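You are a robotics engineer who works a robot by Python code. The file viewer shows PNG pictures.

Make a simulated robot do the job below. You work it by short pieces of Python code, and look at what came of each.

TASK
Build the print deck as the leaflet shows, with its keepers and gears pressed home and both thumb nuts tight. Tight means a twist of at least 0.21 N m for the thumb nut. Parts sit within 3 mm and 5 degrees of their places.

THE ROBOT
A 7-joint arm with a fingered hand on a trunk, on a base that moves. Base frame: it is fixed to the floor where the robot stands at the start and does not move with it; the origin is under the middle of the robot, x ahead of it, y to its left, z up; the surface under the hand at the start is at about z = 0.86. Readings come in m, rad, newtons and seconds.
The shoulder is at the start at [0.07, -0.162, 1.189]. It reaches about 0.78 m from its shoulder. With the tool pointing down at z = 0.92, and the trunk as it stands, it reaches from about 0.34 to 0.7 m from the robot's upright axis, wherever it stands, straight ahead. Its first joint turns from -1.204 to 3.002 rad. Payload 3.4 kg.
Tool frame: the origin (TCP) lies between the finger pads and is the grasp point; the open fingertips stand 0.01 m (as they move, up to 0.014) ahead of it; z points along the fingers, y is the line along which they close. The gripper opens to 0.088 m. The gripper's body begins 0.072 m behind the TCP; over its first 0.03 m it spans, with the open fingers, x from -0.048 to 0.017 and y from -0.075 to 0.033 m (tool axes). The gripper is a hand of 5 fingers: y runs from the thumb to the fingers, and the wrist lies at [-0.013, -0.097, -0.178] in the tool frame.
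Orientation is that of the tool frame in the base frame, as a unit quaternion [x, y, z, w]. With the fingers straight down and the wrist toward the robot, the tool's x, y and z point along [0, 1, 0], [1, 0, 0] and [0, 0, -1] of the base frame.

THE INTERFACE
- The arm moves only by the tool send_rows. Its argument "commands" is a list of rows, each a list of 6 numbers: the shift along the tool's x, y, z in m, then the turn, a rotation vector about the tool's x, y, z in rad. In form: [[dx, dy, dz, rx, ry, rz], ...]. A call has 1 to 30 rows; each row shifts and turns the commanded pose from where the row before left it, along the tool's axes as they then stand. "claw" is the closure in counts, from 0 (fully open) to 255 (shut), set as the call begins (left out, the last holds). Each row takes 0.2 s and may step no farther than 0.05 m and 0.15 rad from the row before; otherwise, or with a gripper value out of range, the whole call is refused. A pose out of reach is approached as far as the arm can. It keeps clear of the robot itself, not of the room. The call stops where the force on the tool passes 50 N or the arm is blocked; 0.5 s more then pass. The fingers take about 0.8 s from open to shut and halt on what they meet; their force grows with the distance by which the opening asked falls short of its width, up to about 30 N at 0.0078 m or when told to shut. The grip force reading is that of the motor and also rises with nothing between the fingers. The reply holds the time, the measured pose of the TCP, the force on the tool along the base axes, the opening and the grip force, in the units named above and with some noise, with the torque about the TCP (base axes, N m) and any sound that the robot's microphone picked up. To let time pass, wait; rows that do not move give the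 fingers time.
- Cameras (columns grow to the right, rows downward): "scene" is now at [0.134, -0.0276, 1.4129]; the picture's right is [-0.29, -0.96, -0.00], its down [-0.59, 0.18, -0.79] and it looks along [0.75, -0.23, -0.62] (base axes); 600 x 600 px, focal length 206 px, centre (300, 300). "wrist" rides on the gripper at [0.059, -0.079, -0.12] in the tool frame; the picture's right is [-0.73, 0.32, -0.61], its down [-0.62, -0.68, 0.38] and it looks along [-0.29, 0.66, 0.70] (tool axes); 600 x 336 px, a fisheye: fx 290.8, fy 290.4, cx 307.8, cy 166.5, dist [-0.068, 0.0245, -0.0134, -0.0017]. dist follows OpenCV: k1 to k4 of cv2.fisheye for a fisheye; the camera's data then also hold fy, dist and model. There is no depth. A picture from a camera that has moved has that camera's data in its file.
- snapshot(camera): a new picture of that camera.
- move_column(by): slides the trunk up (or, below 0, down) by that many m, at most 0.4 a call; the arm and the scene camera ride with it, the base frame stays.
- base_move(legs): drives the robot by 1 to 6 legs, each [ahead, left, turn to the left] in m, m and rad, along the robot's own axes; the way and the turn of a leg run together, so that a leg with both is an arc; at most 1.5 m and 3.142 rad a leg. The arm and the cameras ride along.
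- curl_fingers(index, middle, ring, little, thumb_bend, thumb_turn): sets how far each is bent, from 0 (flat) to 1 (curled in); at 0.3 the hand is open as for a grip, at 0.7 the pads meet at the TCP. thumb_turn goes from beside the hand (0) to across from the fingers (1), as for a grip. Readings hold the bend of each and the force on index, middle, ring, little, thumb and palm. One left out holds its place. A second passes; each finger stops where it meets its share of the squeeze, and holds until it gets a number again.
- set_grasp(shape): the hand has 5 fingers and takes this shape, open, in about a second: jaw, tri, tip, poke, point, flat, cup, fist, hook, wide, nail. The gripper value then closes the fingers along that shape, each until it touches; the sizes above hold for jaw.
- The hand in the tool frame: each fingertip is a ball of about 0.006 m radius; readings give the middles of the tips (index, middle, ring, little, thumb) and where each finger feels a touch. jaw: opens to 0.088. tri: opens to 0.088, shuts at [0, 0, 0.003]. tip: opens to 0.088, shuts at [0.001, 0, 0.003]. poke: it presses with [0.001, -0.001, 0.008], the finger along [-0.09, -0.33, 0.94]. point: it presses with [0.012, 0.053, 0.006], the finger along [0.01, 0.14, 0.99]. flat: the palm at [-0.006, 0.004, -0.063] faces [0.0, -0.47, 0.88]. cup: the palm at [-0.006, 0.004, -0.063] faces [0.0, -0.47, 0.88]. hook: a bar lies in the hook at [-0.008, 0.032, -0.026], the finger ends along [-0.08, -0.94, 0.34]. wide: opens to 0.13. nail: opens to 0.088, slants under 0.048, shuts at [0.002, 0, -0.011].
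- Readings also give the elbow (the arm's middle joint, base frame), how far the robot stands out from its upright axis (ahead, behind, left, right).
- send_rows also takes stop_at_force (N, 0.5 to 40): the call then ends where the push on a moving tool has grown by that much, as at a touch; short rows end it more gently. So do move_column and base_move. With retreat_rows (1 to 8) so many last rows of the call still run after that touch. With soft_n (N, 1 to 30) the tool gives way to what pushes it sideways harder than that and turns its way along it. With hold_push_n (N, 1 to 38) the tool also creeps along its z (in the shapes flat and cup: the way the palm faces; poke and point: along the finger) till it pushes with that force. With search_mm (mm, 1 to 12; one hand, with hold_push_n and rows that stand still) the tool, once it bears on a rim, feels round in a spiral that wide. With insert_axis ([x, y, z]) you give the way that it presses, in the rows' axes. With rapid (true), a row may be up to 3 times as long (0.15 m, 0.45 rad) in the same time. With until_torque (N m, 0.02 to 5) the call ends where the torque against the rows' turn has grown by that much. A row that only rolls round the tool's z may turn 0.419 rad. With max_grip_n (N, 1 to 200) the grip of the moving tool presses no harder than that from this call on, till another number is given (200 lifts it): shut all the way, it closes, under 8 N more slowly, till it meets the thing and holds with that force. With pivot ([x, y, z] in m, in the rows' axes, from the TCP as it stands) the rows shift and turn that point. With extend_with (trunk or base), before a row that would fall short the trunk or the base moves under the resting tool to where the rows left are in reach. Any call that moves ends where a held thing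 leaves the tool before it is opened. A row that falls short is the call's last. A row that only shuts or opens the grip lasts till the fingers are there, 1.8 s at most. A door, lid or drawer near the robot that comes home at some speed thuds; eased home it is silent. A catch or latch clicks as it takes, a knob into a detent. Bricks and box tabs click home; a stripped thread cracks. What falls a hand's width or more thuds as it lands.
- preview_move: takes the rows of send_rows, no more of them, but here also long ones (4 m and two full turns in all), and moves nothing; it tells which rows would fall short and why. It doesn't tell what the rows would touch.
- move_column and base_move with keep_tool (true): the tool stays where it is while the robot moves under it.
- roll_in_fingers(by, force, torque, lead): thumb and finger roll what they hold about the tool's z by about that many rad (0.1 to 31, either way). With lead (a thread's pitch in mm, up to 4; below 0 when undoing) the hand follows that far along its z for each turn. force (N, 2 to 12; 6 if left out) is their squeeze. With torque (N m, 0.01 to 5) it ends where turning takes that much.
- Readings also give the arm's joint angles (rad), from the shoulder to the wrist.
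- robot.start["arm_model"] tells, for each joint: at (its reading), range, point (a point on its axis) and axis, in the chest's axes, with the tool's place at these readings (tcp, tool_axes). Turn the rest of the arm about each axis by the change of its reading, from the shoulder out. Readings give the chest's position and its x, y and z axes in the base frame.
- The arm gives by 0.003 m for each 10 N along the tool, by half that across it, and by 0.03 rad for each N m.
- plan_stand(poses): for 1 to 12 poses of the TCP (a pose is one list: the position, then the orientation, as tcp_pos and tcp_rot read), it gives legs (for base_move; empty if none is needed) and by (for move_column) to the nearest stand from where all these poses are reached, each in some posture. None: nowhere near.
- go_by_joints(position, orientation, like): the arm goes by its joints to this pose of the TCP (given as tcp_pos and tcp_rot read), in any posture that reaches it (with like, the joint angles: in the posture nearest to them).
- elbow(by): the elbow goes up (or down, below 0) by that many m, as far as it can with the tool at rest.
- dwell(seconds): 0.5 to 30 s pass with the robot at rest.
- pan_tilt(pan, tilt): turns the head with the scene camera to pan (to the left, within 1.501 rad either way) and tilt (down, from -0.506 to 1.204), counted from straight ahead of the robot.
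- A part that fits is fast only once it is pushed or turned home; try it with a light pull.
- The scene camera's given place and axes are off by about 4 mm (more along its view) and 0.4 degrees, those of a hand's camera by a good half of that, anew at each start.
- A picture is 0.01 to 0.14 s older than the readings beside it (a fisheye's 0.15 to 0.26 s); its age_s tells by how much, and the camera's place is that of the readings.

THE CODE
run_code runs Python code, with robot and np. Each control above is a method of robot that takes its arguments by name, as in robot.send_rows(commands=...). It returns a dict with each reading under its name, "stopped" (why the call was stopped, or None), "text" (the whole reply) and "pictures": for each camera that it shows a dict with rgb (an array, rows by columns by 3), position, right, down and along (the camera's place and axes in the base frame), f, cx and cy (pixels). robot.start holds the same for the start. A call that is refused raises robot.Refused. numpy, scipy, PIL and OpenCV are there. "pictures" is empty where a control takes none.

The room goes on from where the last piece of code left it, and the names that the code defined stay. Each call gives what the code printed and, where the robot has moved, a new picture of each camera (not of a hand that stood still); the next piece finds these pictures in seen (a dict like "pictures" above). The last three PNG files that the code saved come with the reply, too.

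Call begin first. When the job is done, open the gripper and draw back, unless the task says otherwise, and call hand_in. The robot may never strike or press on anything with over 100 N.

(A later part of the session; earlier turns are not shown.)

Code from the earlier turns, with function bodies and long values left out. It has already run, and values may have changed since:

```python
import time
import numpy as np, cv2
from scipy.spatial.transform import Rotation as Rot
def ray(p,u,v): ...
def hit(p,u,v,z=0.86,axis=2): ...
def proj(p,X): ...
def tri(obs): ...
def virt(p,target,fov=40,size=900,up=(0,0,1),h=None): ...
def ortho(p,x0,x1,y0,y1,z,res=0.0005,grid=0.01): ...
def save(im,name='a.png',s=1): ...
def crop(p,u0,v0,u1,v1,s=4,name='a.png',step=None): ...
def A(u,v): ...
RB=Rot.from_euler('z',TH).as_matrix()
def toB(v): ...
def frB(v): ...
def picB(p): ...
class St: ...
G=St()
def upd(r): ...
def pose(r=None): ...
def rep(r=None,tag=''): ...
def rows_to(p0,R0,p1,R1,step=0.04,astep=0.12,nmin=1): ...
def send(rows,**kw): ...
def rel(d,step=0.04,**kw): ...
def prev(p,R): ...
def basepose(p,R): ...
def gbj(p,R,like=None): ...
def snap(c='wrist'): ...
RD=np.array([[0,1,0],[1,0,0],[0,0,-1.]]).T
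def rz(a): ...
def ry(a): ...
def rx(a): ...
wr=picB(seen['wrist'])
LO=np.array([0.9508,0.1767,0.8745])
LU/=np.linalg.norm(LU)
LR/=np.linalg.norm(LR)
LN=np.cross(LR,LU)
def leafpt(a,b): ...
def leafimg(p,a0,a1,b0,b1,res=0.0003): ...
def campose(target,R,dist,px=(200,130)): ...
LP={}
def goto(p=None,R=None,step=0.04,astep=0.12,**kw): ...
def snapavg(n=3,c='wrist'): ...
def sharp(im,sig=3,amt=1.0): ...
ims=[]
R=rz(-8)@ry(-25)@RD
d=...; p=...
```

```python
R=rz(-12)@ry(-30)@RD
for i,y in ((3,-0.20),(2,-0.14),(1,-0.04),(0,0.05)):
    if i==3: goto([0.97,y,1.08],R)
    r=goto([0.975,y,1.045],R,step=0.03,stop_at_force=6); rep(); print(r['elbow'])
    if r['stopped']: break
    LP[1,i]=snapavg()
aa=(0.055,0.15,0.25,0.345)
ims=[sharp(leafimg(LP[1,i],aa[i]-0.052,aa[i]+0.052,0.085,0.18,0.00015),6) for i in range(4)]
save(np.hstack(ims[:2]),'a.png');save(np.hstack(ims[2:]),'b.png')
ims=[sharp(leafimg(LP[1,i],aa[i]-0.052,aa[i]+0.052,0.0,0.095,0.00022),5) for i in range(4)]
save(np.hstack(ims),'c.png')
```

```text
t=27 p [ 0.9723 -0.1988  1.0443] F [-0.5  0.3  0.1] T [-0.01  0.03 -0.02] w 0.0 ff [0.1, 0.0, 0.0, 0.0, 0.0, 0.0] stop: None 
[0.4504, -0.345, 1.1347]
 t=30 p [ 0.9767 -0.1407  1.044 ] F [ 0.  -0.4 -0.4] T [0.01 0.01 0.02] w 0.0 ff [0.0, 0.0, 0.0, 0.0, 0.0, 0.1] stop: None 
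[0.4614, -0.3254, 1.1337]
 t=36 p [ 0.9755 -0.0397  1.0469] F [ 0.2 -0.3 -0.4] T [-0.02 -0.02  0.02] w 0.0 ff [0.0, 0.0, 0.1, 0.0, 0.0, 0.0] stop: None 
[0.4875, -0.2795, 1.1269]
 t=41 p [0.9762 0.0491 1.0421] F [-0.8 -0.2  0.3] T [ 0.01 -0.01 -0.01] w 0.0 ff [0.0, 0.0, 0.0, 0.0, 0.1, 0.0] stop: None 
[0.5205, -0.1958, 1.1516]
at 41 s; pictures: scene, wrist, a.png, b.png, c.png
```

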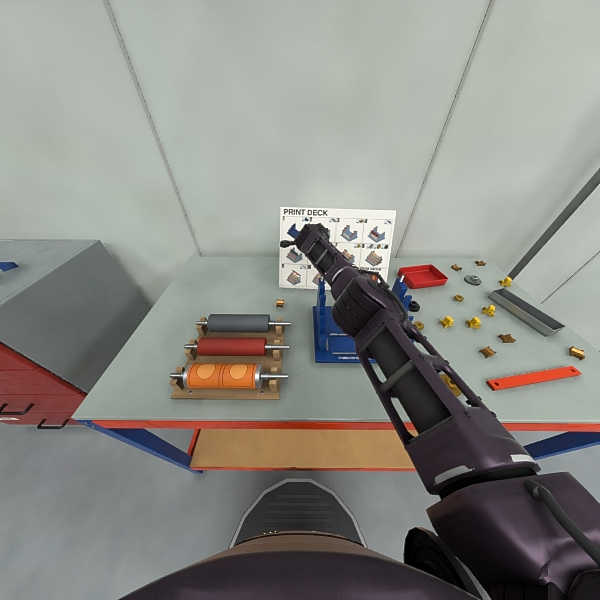

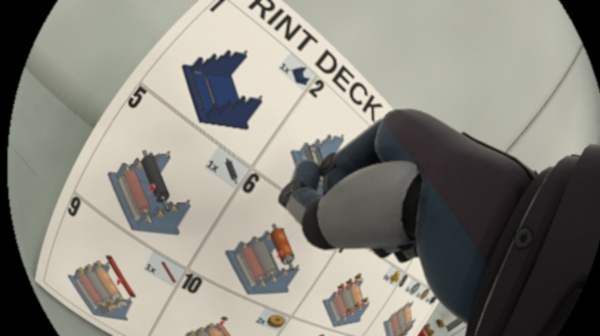

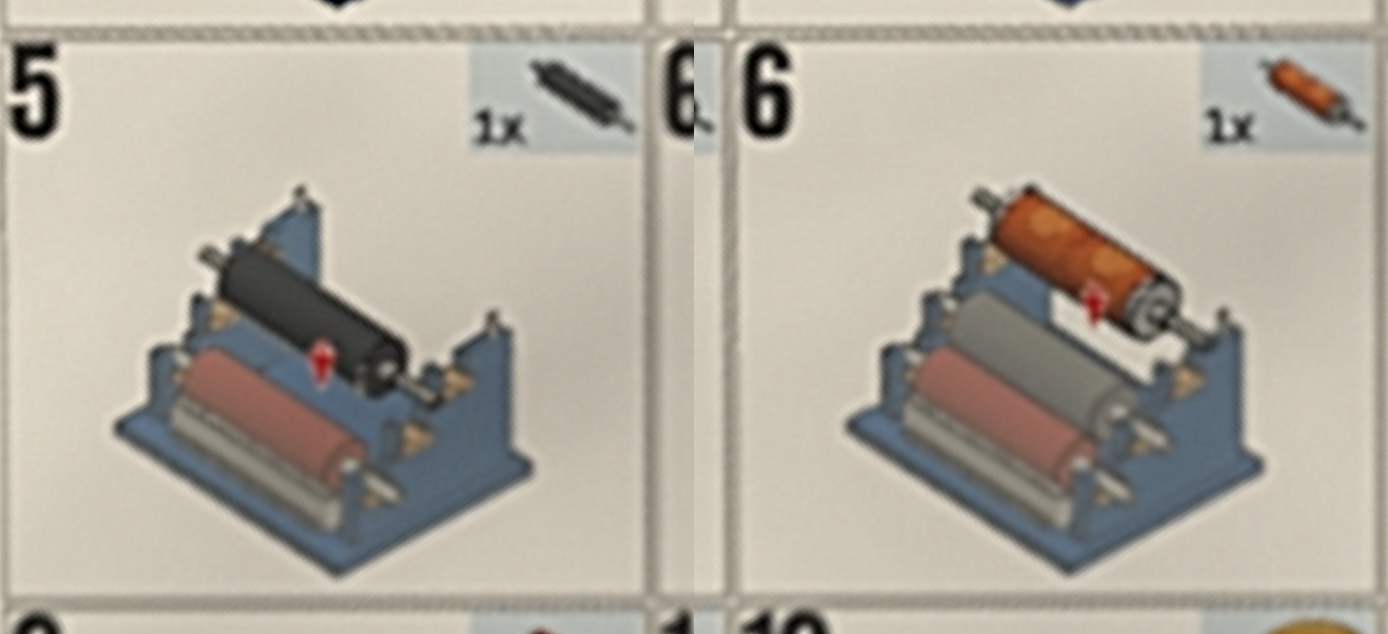

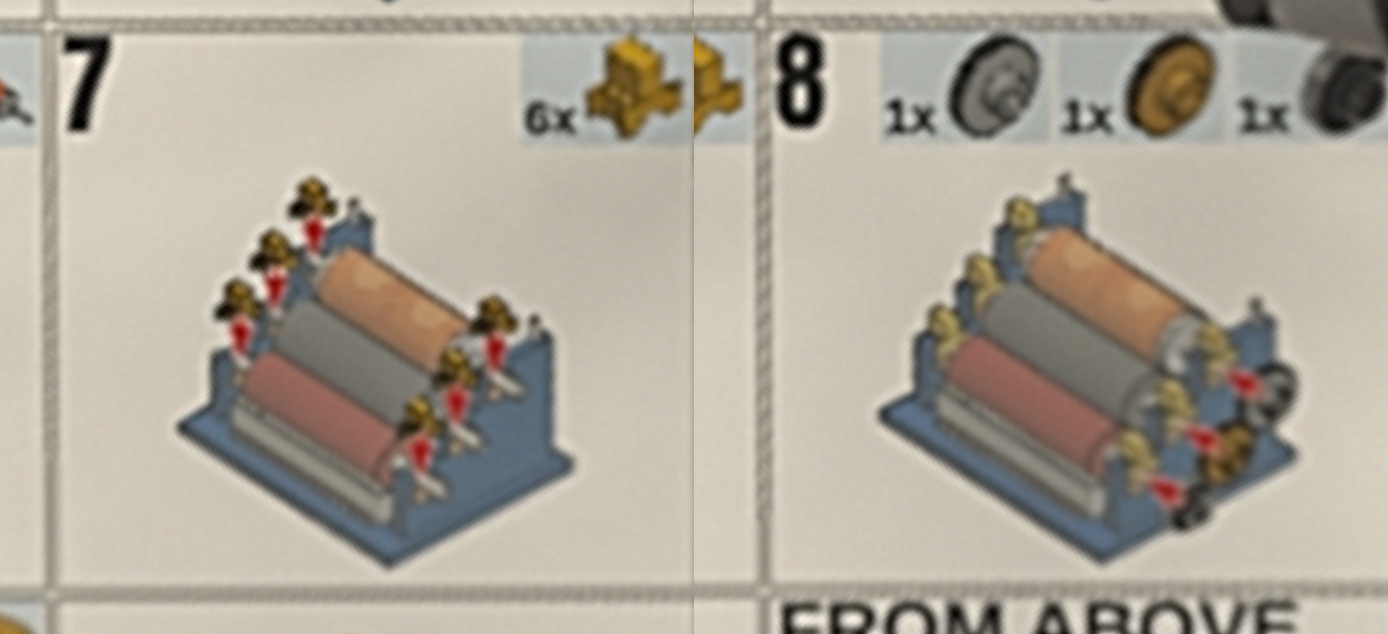

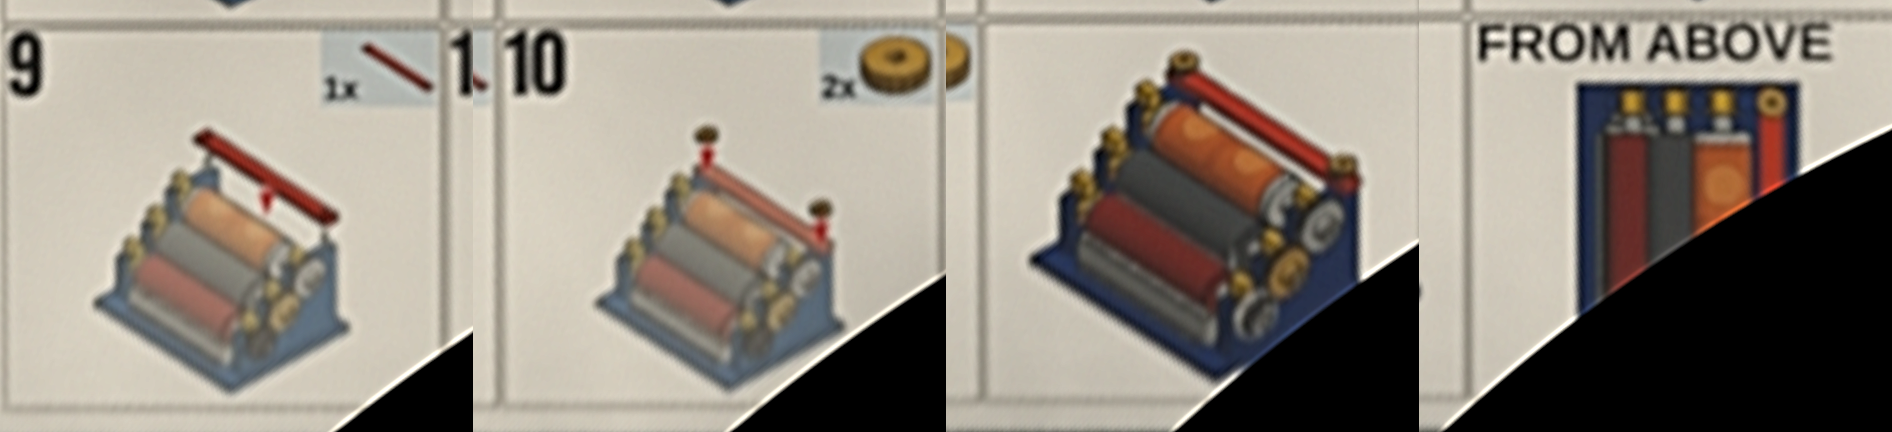

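```python
rel([-0.04,0,0.04])
R=rz(-12)@ry(-12)@RD
goto([0.90,-0.17,1.09],R); 
goto([0.915,-0.19,1.035],R,stop_at_force=5); rep()
LP[2,3]=snapavg(4)
save(sharp(leafimg(LP[2,3],0.195,0.40,0.0,0.1,0.00014),6),'a.png')
goto([0.88,-0.19,1.13],R); rep()
```

```text
t=47 p [ 0.9161 -0.1895  1.0351] F [0.1 0.7 0.4] T [ 0.03  0.03 -0.01] w 0.0 ff [0.0, 0.0, 0.0, 0.1, 0.0, 0.0] stop: None 
 t=49 p [ 0.8788 -0.192   1.1287] F [-0.1 -0.   0.3] T [0.   0.   0.05] w 0.0 ff [0.0, 0.0, 0.0, 0.0, 0.0, 0.0] stop: None
at 49 s; pictures: scene, wrist, a.png
```

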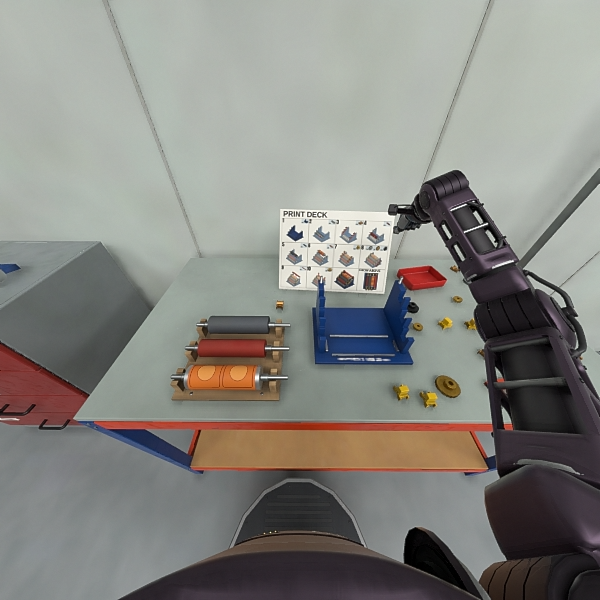

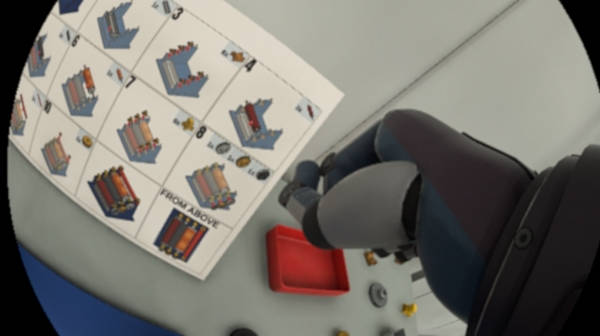

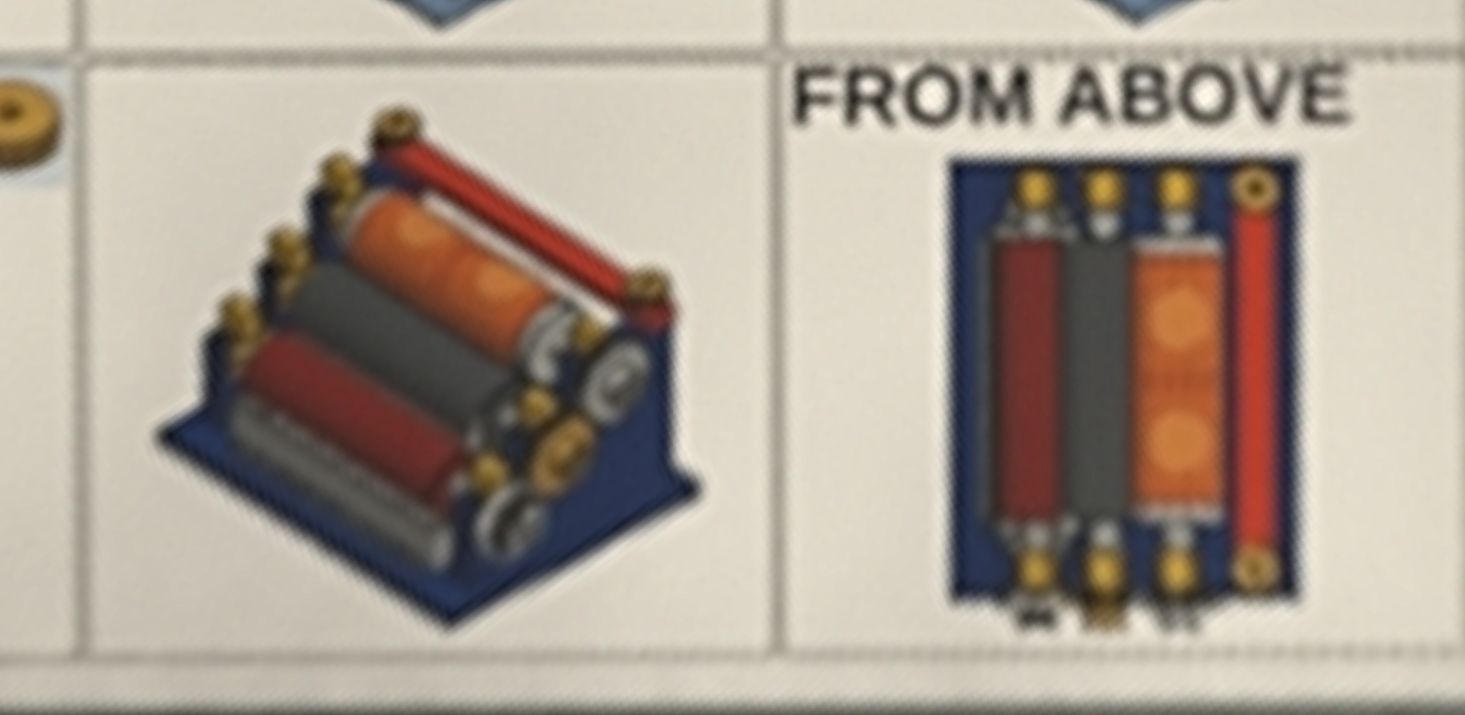

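```python
import pickle
r=goto([0.70,-0.15,1.16],RD)
r=upd(robot.set_grasp(shape='tip')); print(r['fingertips'],r['bend'])
V={}
def view(name,p,R,n=3,**kw):
    r=goto(p,R,**kw); V[name]=snapavg(n); V[name]['tp'],V[name]['tR']=pose(); return r
view('f1',[0.64,-0.10,1.09],RD)
view('f2',[0.64,-0.24,1.09],RD)
save(V['f1'],'a.png',2); save(V['f2'],'b.png',2)
for yaw in (-90,-60,60,90,120,150,180):
    print(yaw,prev([0.70,-0.2,1.12],rz(yaw)@RD).split('fingertips')[0][:250])
```

```text
[[0.0028, 0.0463, 0.003], [-0.0079, -0.0042, -0.0401], [-0.0208, -0.0069, -0.0475], [-0.031, -0.0078, -0.0523], [0.0024, -0.0483, 0.0019]] [0.33, 0.94, 0.96, 0.98, 0.33, 0.97]
-90 would fall short: row 1 (row 1: joint 3, 6 at its end (1 is at the shoulder); short by 0.018 m and 0.384 rad; the last pose is in reach with the trunk moved by -0.1 m; with extend_with the robot looks for a place from which the rows are in reach)

-60 every row is in reach

60 every row is in reach

90 would fall short: row 1 (row 1: joint 3, 5, 6 at its end (1 is at the shoulder); short by 0.004 m and 0.087 rad; the last pose is in reach with the trunk moved by 0.05 m; with extend_with the robot looks for a place from which the rows are in reach)

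120 would fall short: row 1 (row 1: joint 3, 6 at its end (1 is at the shoulder); short by 0.022 m and 0.576 rad; no clear posture reaches the last pose from here; it does with the base 0.1 m ahead and 0.0 to the left and the trunk moved by 0.15; it does
150 would fall short: row 1 (row 1: joint 3, 6 at its end (1 is at the shoulder); short by 0.033 m and 1.082 rad; no clear posture reaches the last pose from here; it does with the base 0.1 m ahead and 0.0 to the left and the trunk moved by 0.15; it does
180 would fall short: row 1 (row 1: joint 3, 6 at its end (1 is at the shoulder); short by 0.04 m and 1.606 rad; no clear posture reaches the last pose from here; it does with the base 0.1 m ahead and 0.0 to the left and the trunk moved by 0.15; it does
at 56 s; pictures: scene, wrist, a.png, b.png
```

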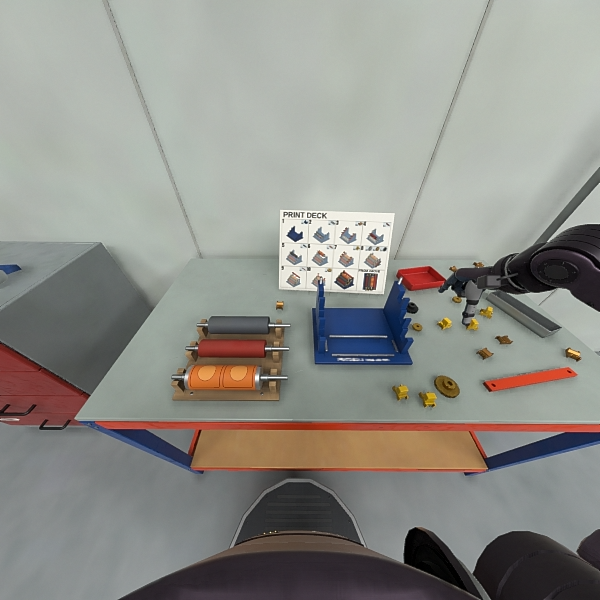

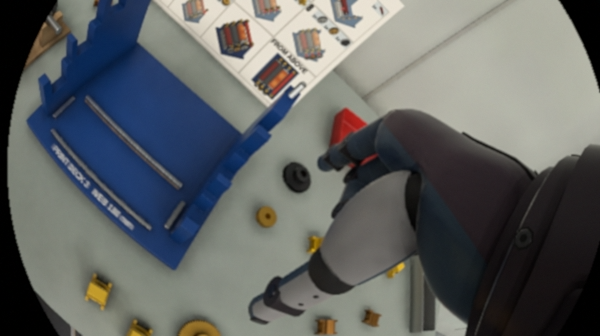

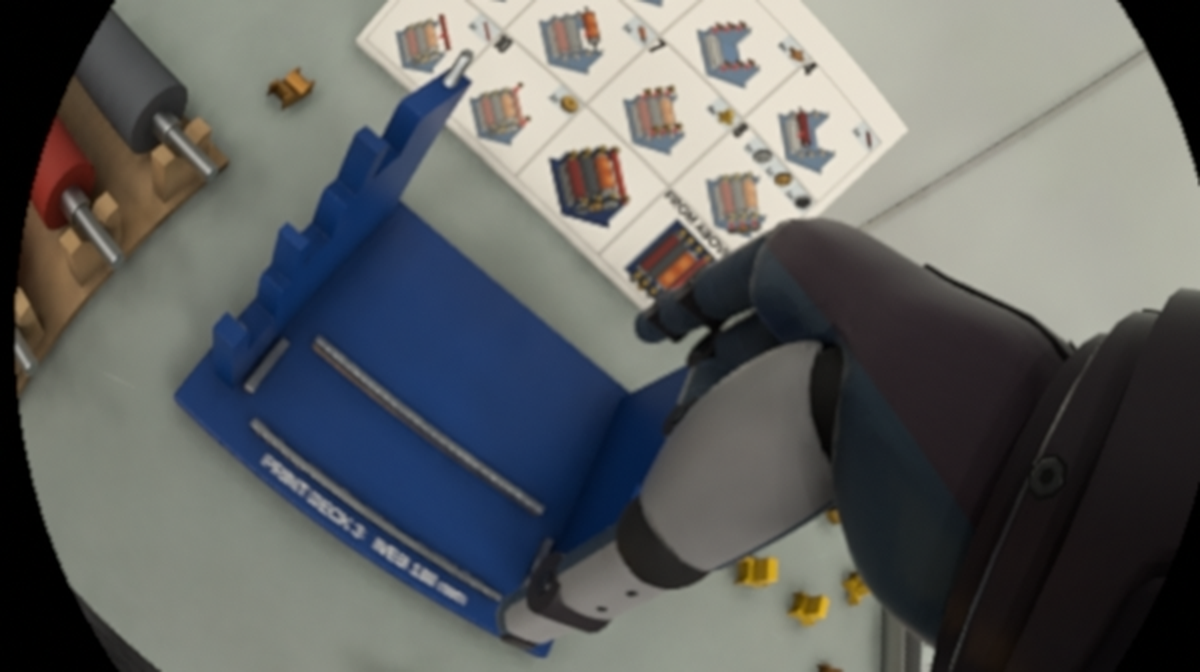

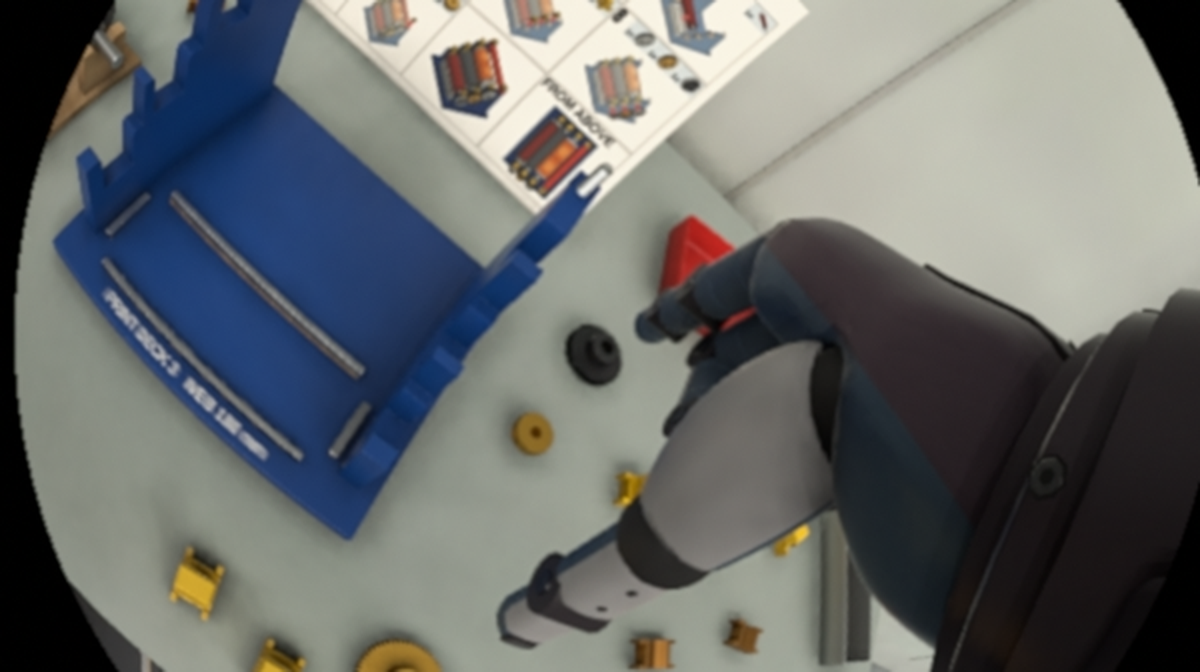

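```python
goto([0.68,-0.30,1.10],rz(60)@RD)
view('f3',[0.76,-0.33,0.99],rz(60)@RD); rep(); print(G.last['joint angles'],toB(G.last['elbow']))
goto([0.76,-0.33,1.10])
view('f4',[0.76,-0.20,1.10],rz(60)@RD)
goto([0.74,-0.09,1.10])
view('f5',[0.74,-0.08,1.02],rz(60)@RD)
goto([0.74,-0.09,1.10])
def side(p,Y,x0=0.60,x1=0.87,z0=0.85,z1=1.07,res=0.00025,grid=0.01):
    xs=np.arange(x0,x1,res); zs=np.arange(z1,z0,-res); X,Z=np.meshgrid(xs,zs)
    uv=proj(p,np.stack([X,np.full_like(X,Y),Z],-1)).astype(np.float32)
    im=np.ascontiguousarray(cv2.remap(p['rgb'],uv[...,0],uv[...,1],cv2.INTER_CUBIC))
    if grid:
        for x in np.arange(np.ceil(x0/grid)*grid,x1,grid):
            c=int(round((x-x0)/res)); cv2.putText(im,'%.0f'%(x*1000),(c-12,12),0,0.35,(255,0,255),1)
            for z in np.arange(np.ceil(z0/grid)*grid,z1,grid):
                cv2.circle(im,(c,int(round((z1-z)/res))),1,(255,0,255),-1)
        for z in np.arange(np.ceil(z0/grid)*grid,z1,grid): cv2.putText(im,'%.0f'%(z*1000),(2,int(round((z1-z)/res))+4),0,0.35,(255,0,255),1)
    return im
def gam(im,g=0.6): return (255*(im/255.)**g).astype(np.uint8)
save(gam(V['f3']['rgb']),'a.png',2); save(gam(V['f5']['rgb']),'b.png',2)
```

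```text
!! short [-0.02    0.0093  0.0255] 0.008 ['out of reach, approached as far as the arm can: row 4 (row 4: joint 5, 6 at its end (1 is at the shoulder); short by 0.034 m and 0.0 rad)', "joints allow a turn about the tool's z of: [0.873, 0.0]"]
 t=60 p [ 0.74   -0.3207  1.0155] F [-0.5 -0.3  0.3] T [0.03 0.   0.  ] w 0.0873 ff [0.0, 0.0, 0.0, 0.0, 0.0, 0.1] stop: None 
[1.813, 0.827, -2.388, 0.52, 2.861, -1.384, -1.587] [ 0.4738 -0.2775  1.2169]
!! short [-0.0187  0.0081 -0.0743] 0.0 ['out of reach, approached as far as the arm can: row 1 (row 1: joint 5, 6 at its end (1 is at the shoulder); short by 0.02 m and 0.0 rad)', "joints allow a turn about the tool's z of: [2.618, 0.0]"]
!! short [ 0.0024 -0.0018 -0.0027] 0.002 ["joints allow a turn about the tool's z of: [2.269, -0.524]"]
at 67 s; pictures: scene, wrist, a.png, b.png
```

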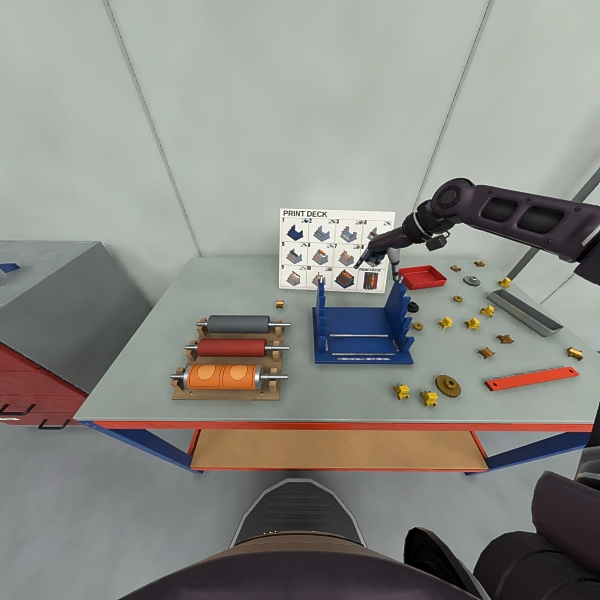

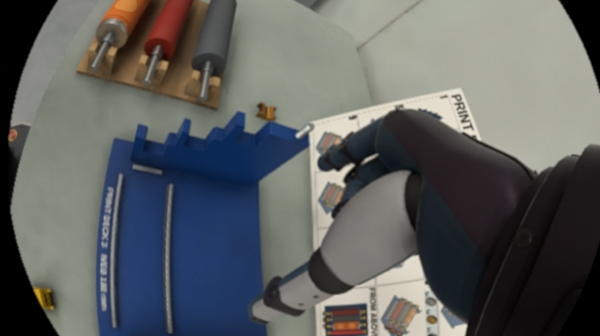

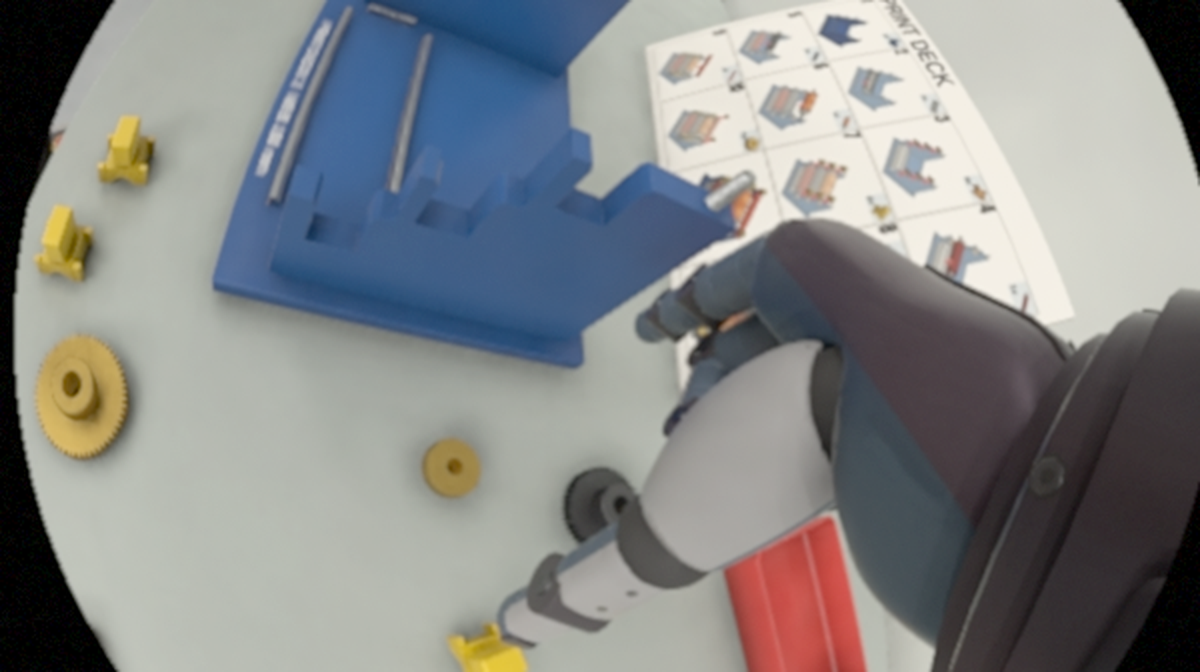

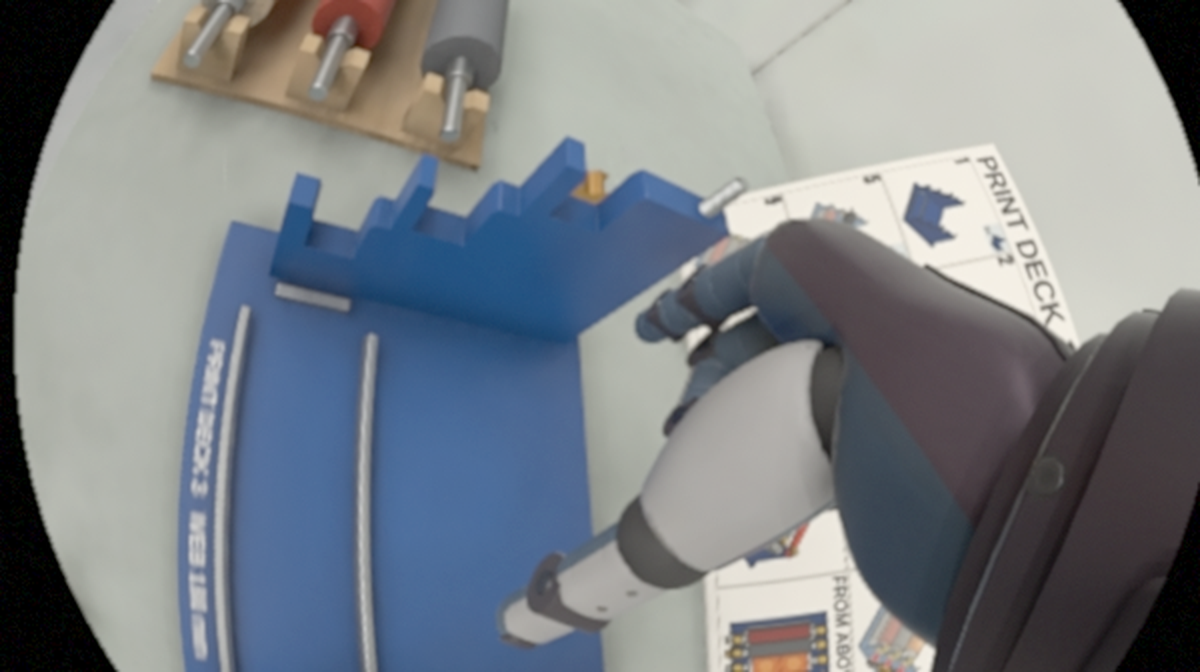

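```python
LIB3=r'''
from scipy.optimize import least_squares
AM=robot.start['arm_model']; Q0=np.array(AM['at']); QR=np.array(AM['range']); AP=np.array(AM['point']); AX=np.array(AM['axis']); AX/=np.linalg.norm(AX,axis=1)[:,None]
T0p=np.array(AM['tcp']); T0R=np.array(AM['tool_axes']).T
def rodr(a,t):
    K=np.array([[0,-a[2],a[1]],[a[2],0,-a[0]],[-a[1],a[0],0]]); return np.eye(3)+np.sin(t)*K+(1-np.cos(t))*K@K
def fk(q,full=False):
    R=np.eye(3); t=np.zeros(3); pts=[]; axs=[]
    for i in range(7):
        pts.append(R@AP[i]+t); axs.append(R@AX[i])
        Ri=rodr(AX[i],q[i]-Q0[i]); t=t+R@(AP[i]-Ri@AP[i]); R=R@Ri
    if full: return R@T0p+t,R@T0R,np.array(pts),np.array(axs)
    return R@T0p+t,R@T0R
def chest(r=None):
    r=r or G.last; return toB(r['chest position']), RB.T@np.array(r['chest axes']).T
def ik1(p,R,q0,margin=0.0,it=60):
    q=np.array(q0,float); lo=QR[:,0]+margin; hi=QR[:,1]-margin; q=np.clip(q,lo,hi)
    for _ in range(it):
        pp,RR,pts,axs=fk(q,True)
        e=np.r_[p-pp,0.2*Rot.from_matrix(R@RR.T).as_rotvec()]
        if np.linalg.norm(e)<1e-4: return q
        J=np.vstack([np.cross(axs,pp-pts).T,0.2*axs.T])
        dq=J.T@np.linalg.solve(J@J.T+1e-4*np.eye(6),e)
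        fr=~(((q<=lo)&(dq<0))|((q>=hi)&(dq>0)))
        if not fr.all():
            J=J*fr; dq=J.T@np.linalg.solve(J@J.T+1e-4*np.eye(6),e)
        dq*=min(1,0.5/np.abs(dq).max()) if np.abs(dq).max()>0 else 1
        q=np.clip(q+dq,lo,hi)
    return None
def marg(q): return np.minimum(q-QR[:,0],QR[:,1]-q)
def ikall(p,R,ch=None,n=25,margin=0.1,seed=0):
    c,C=ch or chest(); pl=C.T@(np.array(p)-c); Rl=C.T@R; rg=np.random.default_rng(seed); out=[]
    for _ in range(n):
        q=ik1(pl,Rl,rg.uniform(QR[:,0],QR[:,1]),margin)
        if q is not None: out.append(q)
    return out
def joints_world(q,ch=None):
    c,C=ch or chest(); return c+fk(q,True)[2]@C.T
class Short(Exception): pass
def goto(p=None,R=None,step=0.04,astep=0.12,strict=True,**kw):
    p0,R0=pose()
    p=p0 if p is None else np.array(p,float); R=R0 if R is None else R
    r=send(rows_to(p0,R0,p,R,step,astep),**kw)
    p1,R1=pose(); e=np.linalg.norm(p1-p); a=Rot.from_matrix(R1.T@R).magnitude(); G.err=e
    sh=[l for l in r['text'].split('\n') if 'out of reach' in l]
    if sh and (e>0.003 or a>0.02):
        print('!! short',p1-p,round(a,3),sh, r['joint angles'])
        if strict: raise Short()
    if r['stopped'] and 'stop_at_force' not in kw and 'until_torque' not in kw and 'hold_push_n' not in kw and strict:
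        rep(); raise Short(r['stopped'])
    return r
'''
open('lib3.py','w').write(LIB3); exec(LIB3)
q=np.array(G.last['joint angles']); c,C=chest(); pp,RR=fk(q); print(q,c+C@pp,pose()[0]); print(joints_world(q), toB(G.last['elbow']))
t=time.time()
# best joint margin for tool-down poses, relative to the chest
for dz in (-0.1,-0.2,-0.3,-0.4):
  for (dx,dy) in ((0.35,-0.16),(0.45,-0.16),(0.55,-0.16),(0.45,0.05),(0.45,-0.35)):
    s=''
    for yaw in (-120,-90,-60,-30,0,30,60,90,120,150,180):
        qs=ikall(np.array([dx,dy,dz]),rz(yaw)@RD,(np.zeros(3),np.eye(3)),n=10,margin=0.15)
        s+=' %4d'%len(qs)
    print(dz,dx,dy,s)
print(time.time()-t)
```

```text
[ 2.079  0.827 -2.068  1.407  2.3   -0.991 -0.684] [ 0.7375 -0.0885  1.101 ] [ 0.7382 -0.0907  1.1012]
[[ 0.25    0.0017  1.1834]
 [ 0.25   -0.0649  1.1833]
 [ 0.3048 -0.1332  1.2138]
 [ 0.4554 -0.2754  1.282 ]
 [ 0.5422 -0.2599  1.2878]
 [ 0.6989 -0.1771  1.2794]
 [ 0.7157 -0.1488  1.2353]] [ 0.4547 -0.2742  1.2815]
-0.1 0.35 -0.16     0    0    0    0    0    0    0    3    2    0    0
-0.1 0.45 -0.16     0    0    0    1    3    4    4    3    0    0    0
-0.1 0.55 -0.16     0    0    0    1    4    4    4    1    0    0    0
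-0.1 0.45 0.05     0    0    0    1    1    3    3    1    0    0    0
-0.1 0.45 -0.35     0    0    4    7    6    5    4    0    0    0    0
-0.2 0.35 -0.16     0    0    0    0    0    0    0    3    3    2    0
-0.2 0.45 -0.16     0    0    0    1    5    5    4    3    0    0    0
-0.2 0.55 -0.16     0    0    0    2    3    3    1    1    0    0    0
-0.2 0.45 0.05     0    0    0    2    1    2    2    1    0    0    0
-0.2 0.45 -0.35     0    0    2    6    7    8    6    2    0    0    0
-0.3 0.35 -0.16     0    0    0    0    0    0    4    3    0    0    1
-0.3 0.45 -0.16     0    0    0    0    4    2    1    1    1    0    0
-0.3 0.55 -0.16     0    0    2    5    4    3    3    1    0    0    0
-0.3 0.45 0.05     0    0    0    2    1    2    2    1    0    0    0
-0.3 0.45 -0.35     0    0    0    7    8    9    2    2    0    0    0
-0.4 0.35 -0.16     0    0    0    0    0    3    5    1    0    0    1
-0.4 0.45 -0.16     0    0    0    3    0    3    3    2    0    1    0
-0.4 0.55 -0.16     0    0    2    5    4    5    4    1    0    0    0
-0.4 0.45 0.05     0    0    0    4    3    0    3    1    0    0    0
-0.4 0.45 -0.35     2    1    4    2    5    4    3    2    0    0    0
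87.7384660243988
at 67 s; pictures: none, as the robot has not moved
```

```python
ps=[]
for i in range(6):
    r=robot.snapshot(camera='wrist'); w=r['pictures']['wrist']; ps.append(np.r_[w['position'],w['along'],r.get('tcp_pos',[0,0,0])])
print(np.array(ps)); print(r['text'])
views={**{('L',)+k:v for k,v in LP.items()},**V,'s1':wr}
# hand mask (fist or tip): exclude right part
def handmask(name):
    m=np.ones((336,600),np.uint8)
    cv2.fillPoly(m,[np.array([(270,175),(305,140),(380,100),(420,100),(600,130),(600,336),(235,336),(240,290),(290,250)])],0)
    yy,xx=np.mgrid[:336,:600]; m[np.hypot(xx-307.8,yy-166.5)>285]=0; m[:3]=0; m[-3:]=0
    return m
HM=handmask(0)
res=0.0005
def rect(p):
    Aa,Bb=np.meshgrid(np.arange(-0.02,0.42,res),np.arange(0.31,-0.01,-res))
    P=LO+Aa[...,None]*LR+Bb[...,None]*LU; uv=proj(p,P).astype(np.float32)
    g=cv2.cvtColor(p['rgb'],cv2.COLOR_RGB2GRAY).astype(np.float32)
    return cv2.remap(g,uv[...,0],uv[...,1],cv2.INTER_CUBIC), cv2.remap(HM,uv[...,0],uv[...,1],cv2.INTER_NEAREST), P
RE={k:rect(v) for k,v in views.items()}
save(np.vstack([np.hstack([RE[k][0]*RE[k][1] for k in list(RE)[i:i+5]]) for i in (0,5,10)]).clip(0,255).astype(np.uint8),'a.png',0.35); print(list(RE))
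```

```text
[[ 0.5672 -0.3371  1.2214  0.6889  0.1987 -0.6972  0.      0.      0.    ]
 [ 0.5672 -0.3371  1.2214  0.6889  0.1987 -0.6972  0.      0.      0.    ]
 [ 0.5672 -0.3371  1.2214  0.6889  0.1987 -0.6972  0.      0.      0.    ]
 [ 0.5672 -0.3371  1.2214  0.6889  0.1987 -0.6972  0.      0.      0.    ]
 [ 0.5672 -0.3371  1.2214  0.6889  0.1987 -0.6972  0.      0.      0.    ]
 [ 0.5672 -0.3371  1.2214  0.6889  0.1987 -0.6972  0.      0.      0.    ]]
taken
[('L', 0, 0), ('L', 0, 1), ('L', 0, 2), ('L', 0, 3), ('L', 1, 3), ('L', 1, 2), ('L', 1, 1), ('L', 1, 0), ('L', 2, 3), 'f1', 'f2', 'f3', 'f4', 'f5', 's1']
at 67 s; pictures: a.png
```

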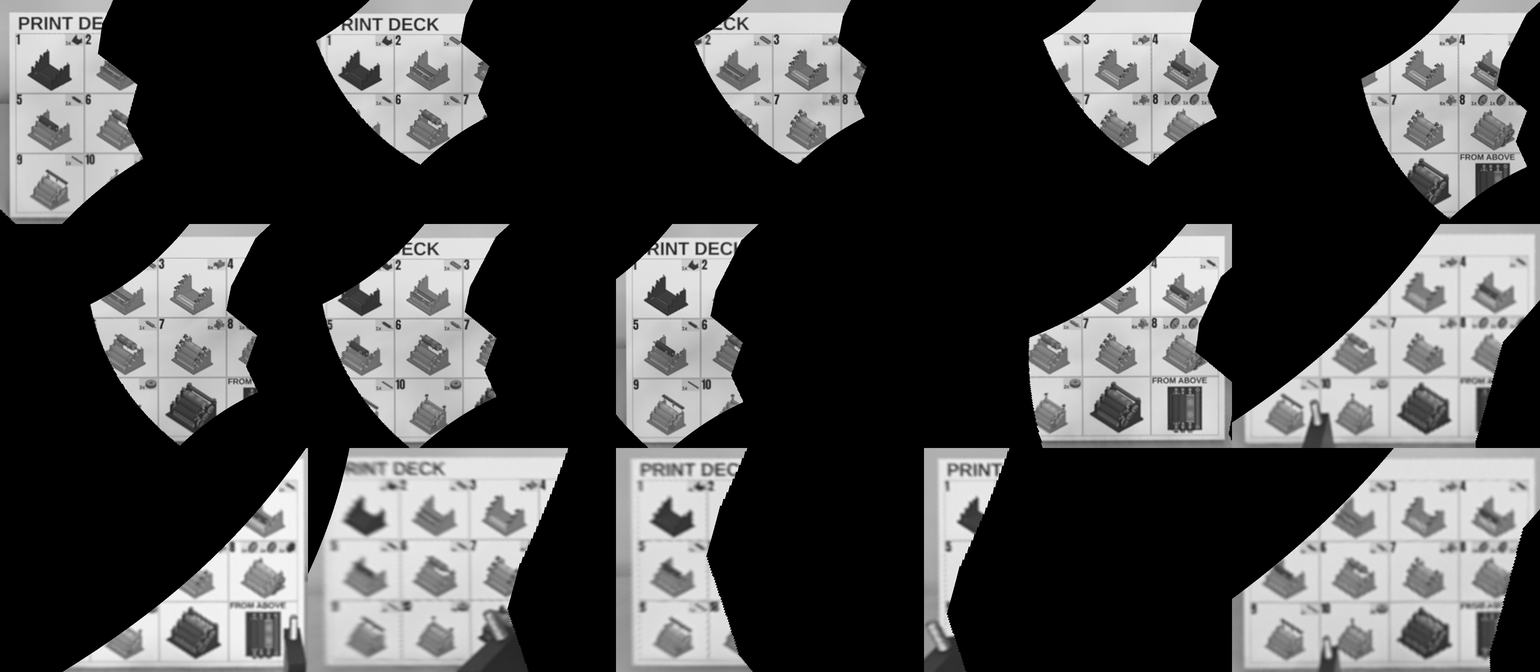

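```python
keys=list(RE)
cent=[(a,b) for a in (0.052,0.148,0.246,0.345) for b in (0.045,0.128,0.212)]+[(a,b) for a in (0.10,0.197,0.295) for b in (0.085,0.17,0.253)]+[(0.04,0.275),(0.1,0.275),(0.16,0.275),(0.33,0.165),(0.37,0.165),(0.33,0.085),(0.01,0.17),(0.01,0.085),(0.01,0.25)]
obs=[]
for j,(a,b) in enumerate(cent):
    c0=int((a+0.02)/res); r0=int((0.31-b)/res); h=50 if j<12 else 30; m=12
    ok=[k for k in keys if r0-h-m>=0 and c0-h-m>=0 and RE[k][1][r0-h:r0+h,c0-h:c0+h].min()>0]
    if len(ok)<2: continue
    ref=ok[0]; Tm=cv2.GaussianBlur(RE[ref][0],(0,0),2)[r0-h:r0+h,c0-h:c0+h]
    for k in ok:
        I=cv2.GaussianBlur(RE[k][0],(0,0),2)[r0-h-m:r0+h+m,c0-h-m:c0+h+m]
        s=cv2.matchTemplate(I,Tm,cv2.TM_CCOEFF_NORMED); iy,ix=np.unravel_index(s.argmax(),s.shape)
        if s.max()<0.85 or min(iy,ix)==0 or iy==s.shape[0]-1 or ix==s.shape[1]-1: continue
        dx=0.5*(s[iy,ix-1]-s[iy,ix+1])/(s[iy,ix-1]-2*s[iy,ix]+s[iy,ix+1]); dy=0.5*(s[iy-1,ix]-s[iy+1,ix])/(s[iy-1,ix]-2*s[iy,ix]+s[iy+1,ix])
        P=leafpt(-0.02+(c0+ix+dx-m)*res,0.31-(r0+iy+dy-m)*res)
        obs.append((j,k,proj(views[k],P)))
print(len(obs))
def corr(p,x):
    Rc=np.array([p['right'],p['down'],p['along']]).T; u,_,vt=np.linalg.svd(Rc); Rc=u@vt
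    q=dict(p); q['position']=p['position']+Rc@x[:3]; Rn=Rc@Rot.from_rotvec(x[3:6]).as_matrix()
    q['right'],q['down'],q['along']=Rn.T; return q
def resid(x):
    cams={k:corr(views[k],x[:6]) for k in keys}; ab=x[9:].reshape(-1,2); out=[]
    for j,k,uv in obs:
        a,b=ab[j]; P=leafpt(a,b)+LN*(x[6]+x[7]*(a-.2)+x[8]*(b-.15)); out.append(proj(cams[k],P)-uv)
    return np.r_[np.ravel(out),x[:3]/0.003*0.2,x[3:6]/0.005*0.2,(x[9:]-np.ravel(cent))*1]
x0=np.r_[np.zeros(9),np.ravel(cent)]
sol=least_squares(resid,x0,loss='soft_l1',f_scale=0.3,x_scale=0.001)
print(sol.x[:9]); e=resid(sol.x)[:2*len(obs)].reshape(-1,2); print(e.std())
for k in keys:
    ee=np.array([e[i] for i,o in enumerate(obs) if o[1]==k]); print(k,len(ee),ee.mean(0) if len(ee) else '',ee.std(0) if len(ee) else '')
cov=np.linalg.inv(sol.jac.T@sol.jac)*e.var(); print(np.sqrt(np.diag(cov))[:9])
for i in range(4):
    r=robot.send_rows(commands=[[0]*6]); w=r['pictures']['wrist']; print(w['position'],w['along'],r['tcp_pos'],r['tcp_rot'])
a=snap()['rgb'].astype(float); b=snap()['rgb'].astype(float); print((a-b).std())
```

```text
110
[-0.0052 -0.0034  0.     -0.0002  0.0005 -0.0037 -0.0084  0.0015  0.0055]
0.5303255905455215
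('L', 0, 0) 11 [0.5157 0.0726] [0.3299 0.0721]
('L', 0, 1) 8 [0.0797 0.4952] [0.3008 0.6002]
('L', 0, 2) 6 [0.3233 0.1979] [0.4368 0.2152]
('L', 0, 3) 6 [-0.9224 -0.4753] [0.6433 0.3313]
('L', 1, 3) 8 [0.2967 0.102 ] [0.5036 0.168 ]
('L', 1, 2) 6 [-1.234  -1.1529] [0.5244 0.2935]
('L', 1, 1) 8 [ 0.1312 -0.4588] [0.2513 0.2963]
('L', 1, 0) 9 [-0.3563 -0.0271] [0.1497 0.0698]
('L', 2, 3) 9 [0.2226 0.3652] [0.4068 0.1663]
f1 13 [-0.3704  0.3955] [0.1679 0.181 ]
f2 6 [ 0.0713 -0.2455] [0.087  0.0987]
f3 2 [-0.6391  0.9211] [0.5574 0.1186]
f4 0  
f5 0  
s1 18 [ 0.1673 -0.1774] [0.1468 0.1604]
[0.002  0.0014 0.0009 0.0011 0.0017 0.0016 0.001  0.0043 0.0058]
Traceback (most recent call last):
  File "code15", line 34, in <module>
    r=robot.send_rows(commands=[[0]*6]); w=r['pictures']['wrist']; print(w['position'],w['along'],r['tcp_pos'],r['tcp_rot'])
                                           ~~~~~~~~~~~~~^^^^^^^^^
KeyError: 'wrist'
at 68 s; pictures: scene, wrist
```

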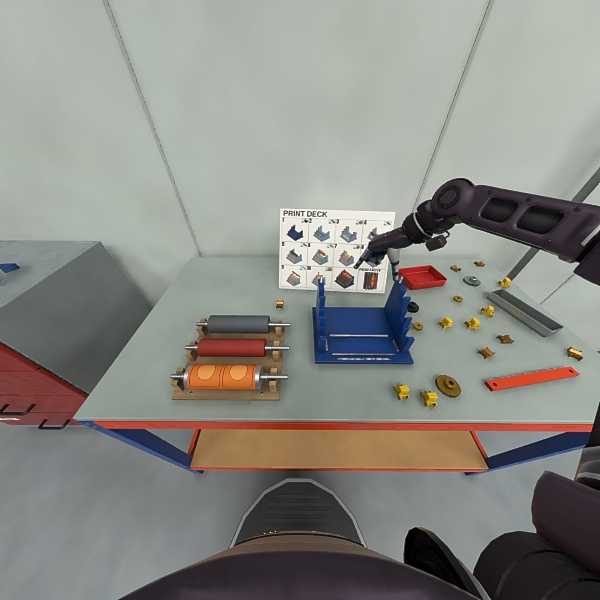

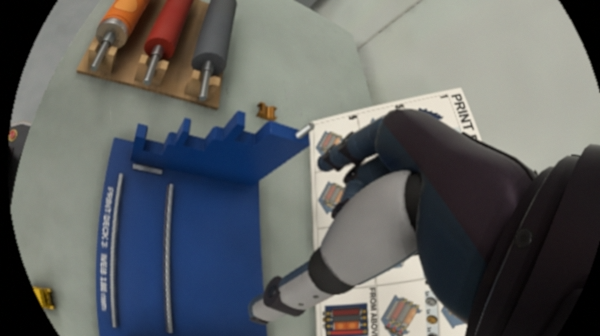

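```python
ps=[]
for i in range(8):
    r=robot.dwell(seconds=0.5); w=robot.snapshot(camera='wrist')['pictures']['wrist']; ps.append(np.r_[w['position'],w['along'],r['tcp_pos'],r['tcp_rot']])
ps=np.array(ps); print(ps); print(ps.std(0)*1000)
a=snap()['rgb'].astype(float); b=snap()['rgb'].astype(float); print((a-b).std())
print(r['text'])
```

```text
[[ 0.5673 -0.3369  1.2211  0.6885  0.1986 -0.6976  0.6657 -0.3316  1.1008  0.42    0.907  -0.003   0.001 ]
 [ 0.5673 -0.3369  1.2211  0.6886  0.1985 -0.6975  0.6657 -0.3316  1.1008  0.42    0.908  -0.004   0.002 ]
 [ 0.5673 -0.3369  1.2211  0.6886  0.1985 -0.6975  0.6657 -0.3316  1.1008  0.42    0.908  -0.003   0.003 ]
 [ 0.5673 -0.3369  1.2211  0.6886  0.1985 -0.6975  0.6657 -0.3316  1.1008  0.42    0.908  -0.003   0.003 ]
 [ 0.5673 -0.3369  1.2211  0.6886  0.1985 -0.6975  0.6657 -0.3316  1.1009  0.42    0.908  -0.003   0.003 ]
 [ 0.5673 -0.3369  1.2211  0.6886  0.1985 -0.6975  0.6657 -0.3316  1.1008  0.42    0.908  -0.003   0.003 ]
 [ 0.5673 -0.3369  1.2211  0.6886  0.1985 -0.6975  0.6657 -0.3316  1.1009  0.42    0.908  -0.003   0.003 ]
 [ 0.5673 -0.3369  1.2211  0.6886  0.1985 -0.6975  0.6657 -0.3316  1.1009  0.42    0.908  -0.003   0.003 ]]
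[0.     0.     0.     0.0331 0.0331 0.0331 0.     0.     0.0484 0.     0.3307 0.3307 0.696 ]
2.718363258849585
clock: 71.6
tcp_pos: [0.6657, -0.3316, 1.1009]
tcp_rot: [0.42, 0.908, -0.003, 0.003]
contact_force: [-0.2, 0.5, 0.2]
mean force: [-0.35, -0.14, -0.03]
torque: [0.04, 0.01, 0.02]
gripper_width: 0.0873
finger_force: 0.0
shape: tip
bend: [0.31, 0.93, 0.95, 0.96, 0.3, 0.97]
finger forces: [0.0, 0.0, 0.0, 0.0, 0.0, 0.0]
fingertips: [[0.0003, 0.0497, 0.0013], [-0.0083, -0.0027, -0.0394], [-0.0216, -0.0058, -0.0467], [-0.031, -0.007, -0.0522], [0.0001, -0.0501, 0.001]]
joint angles: [2.079, 0.827, -2.068, 1.407, 2.3, -0.99, -0.684]
elbow: [0.3372, -0.4101, 1.2815]
trunk travel left (down, up): [-0.671, 0.269]
robot x, y, heading: [0.2007, 0.0314, -0.34]
stands out: [0.613, 0.261, 0.261, 0.447]
chest position: [0.202, 0.0294, 1.1834]
chest axes: [[0.9426, -0.3339, -0.0009], [0.3339, 0.9426, 0.0019], [0.0002, -0.0021, 1.0]]
head pan, tilt: [-0.002, 0.749]
at 72 s; pictures: scene, wrist
```

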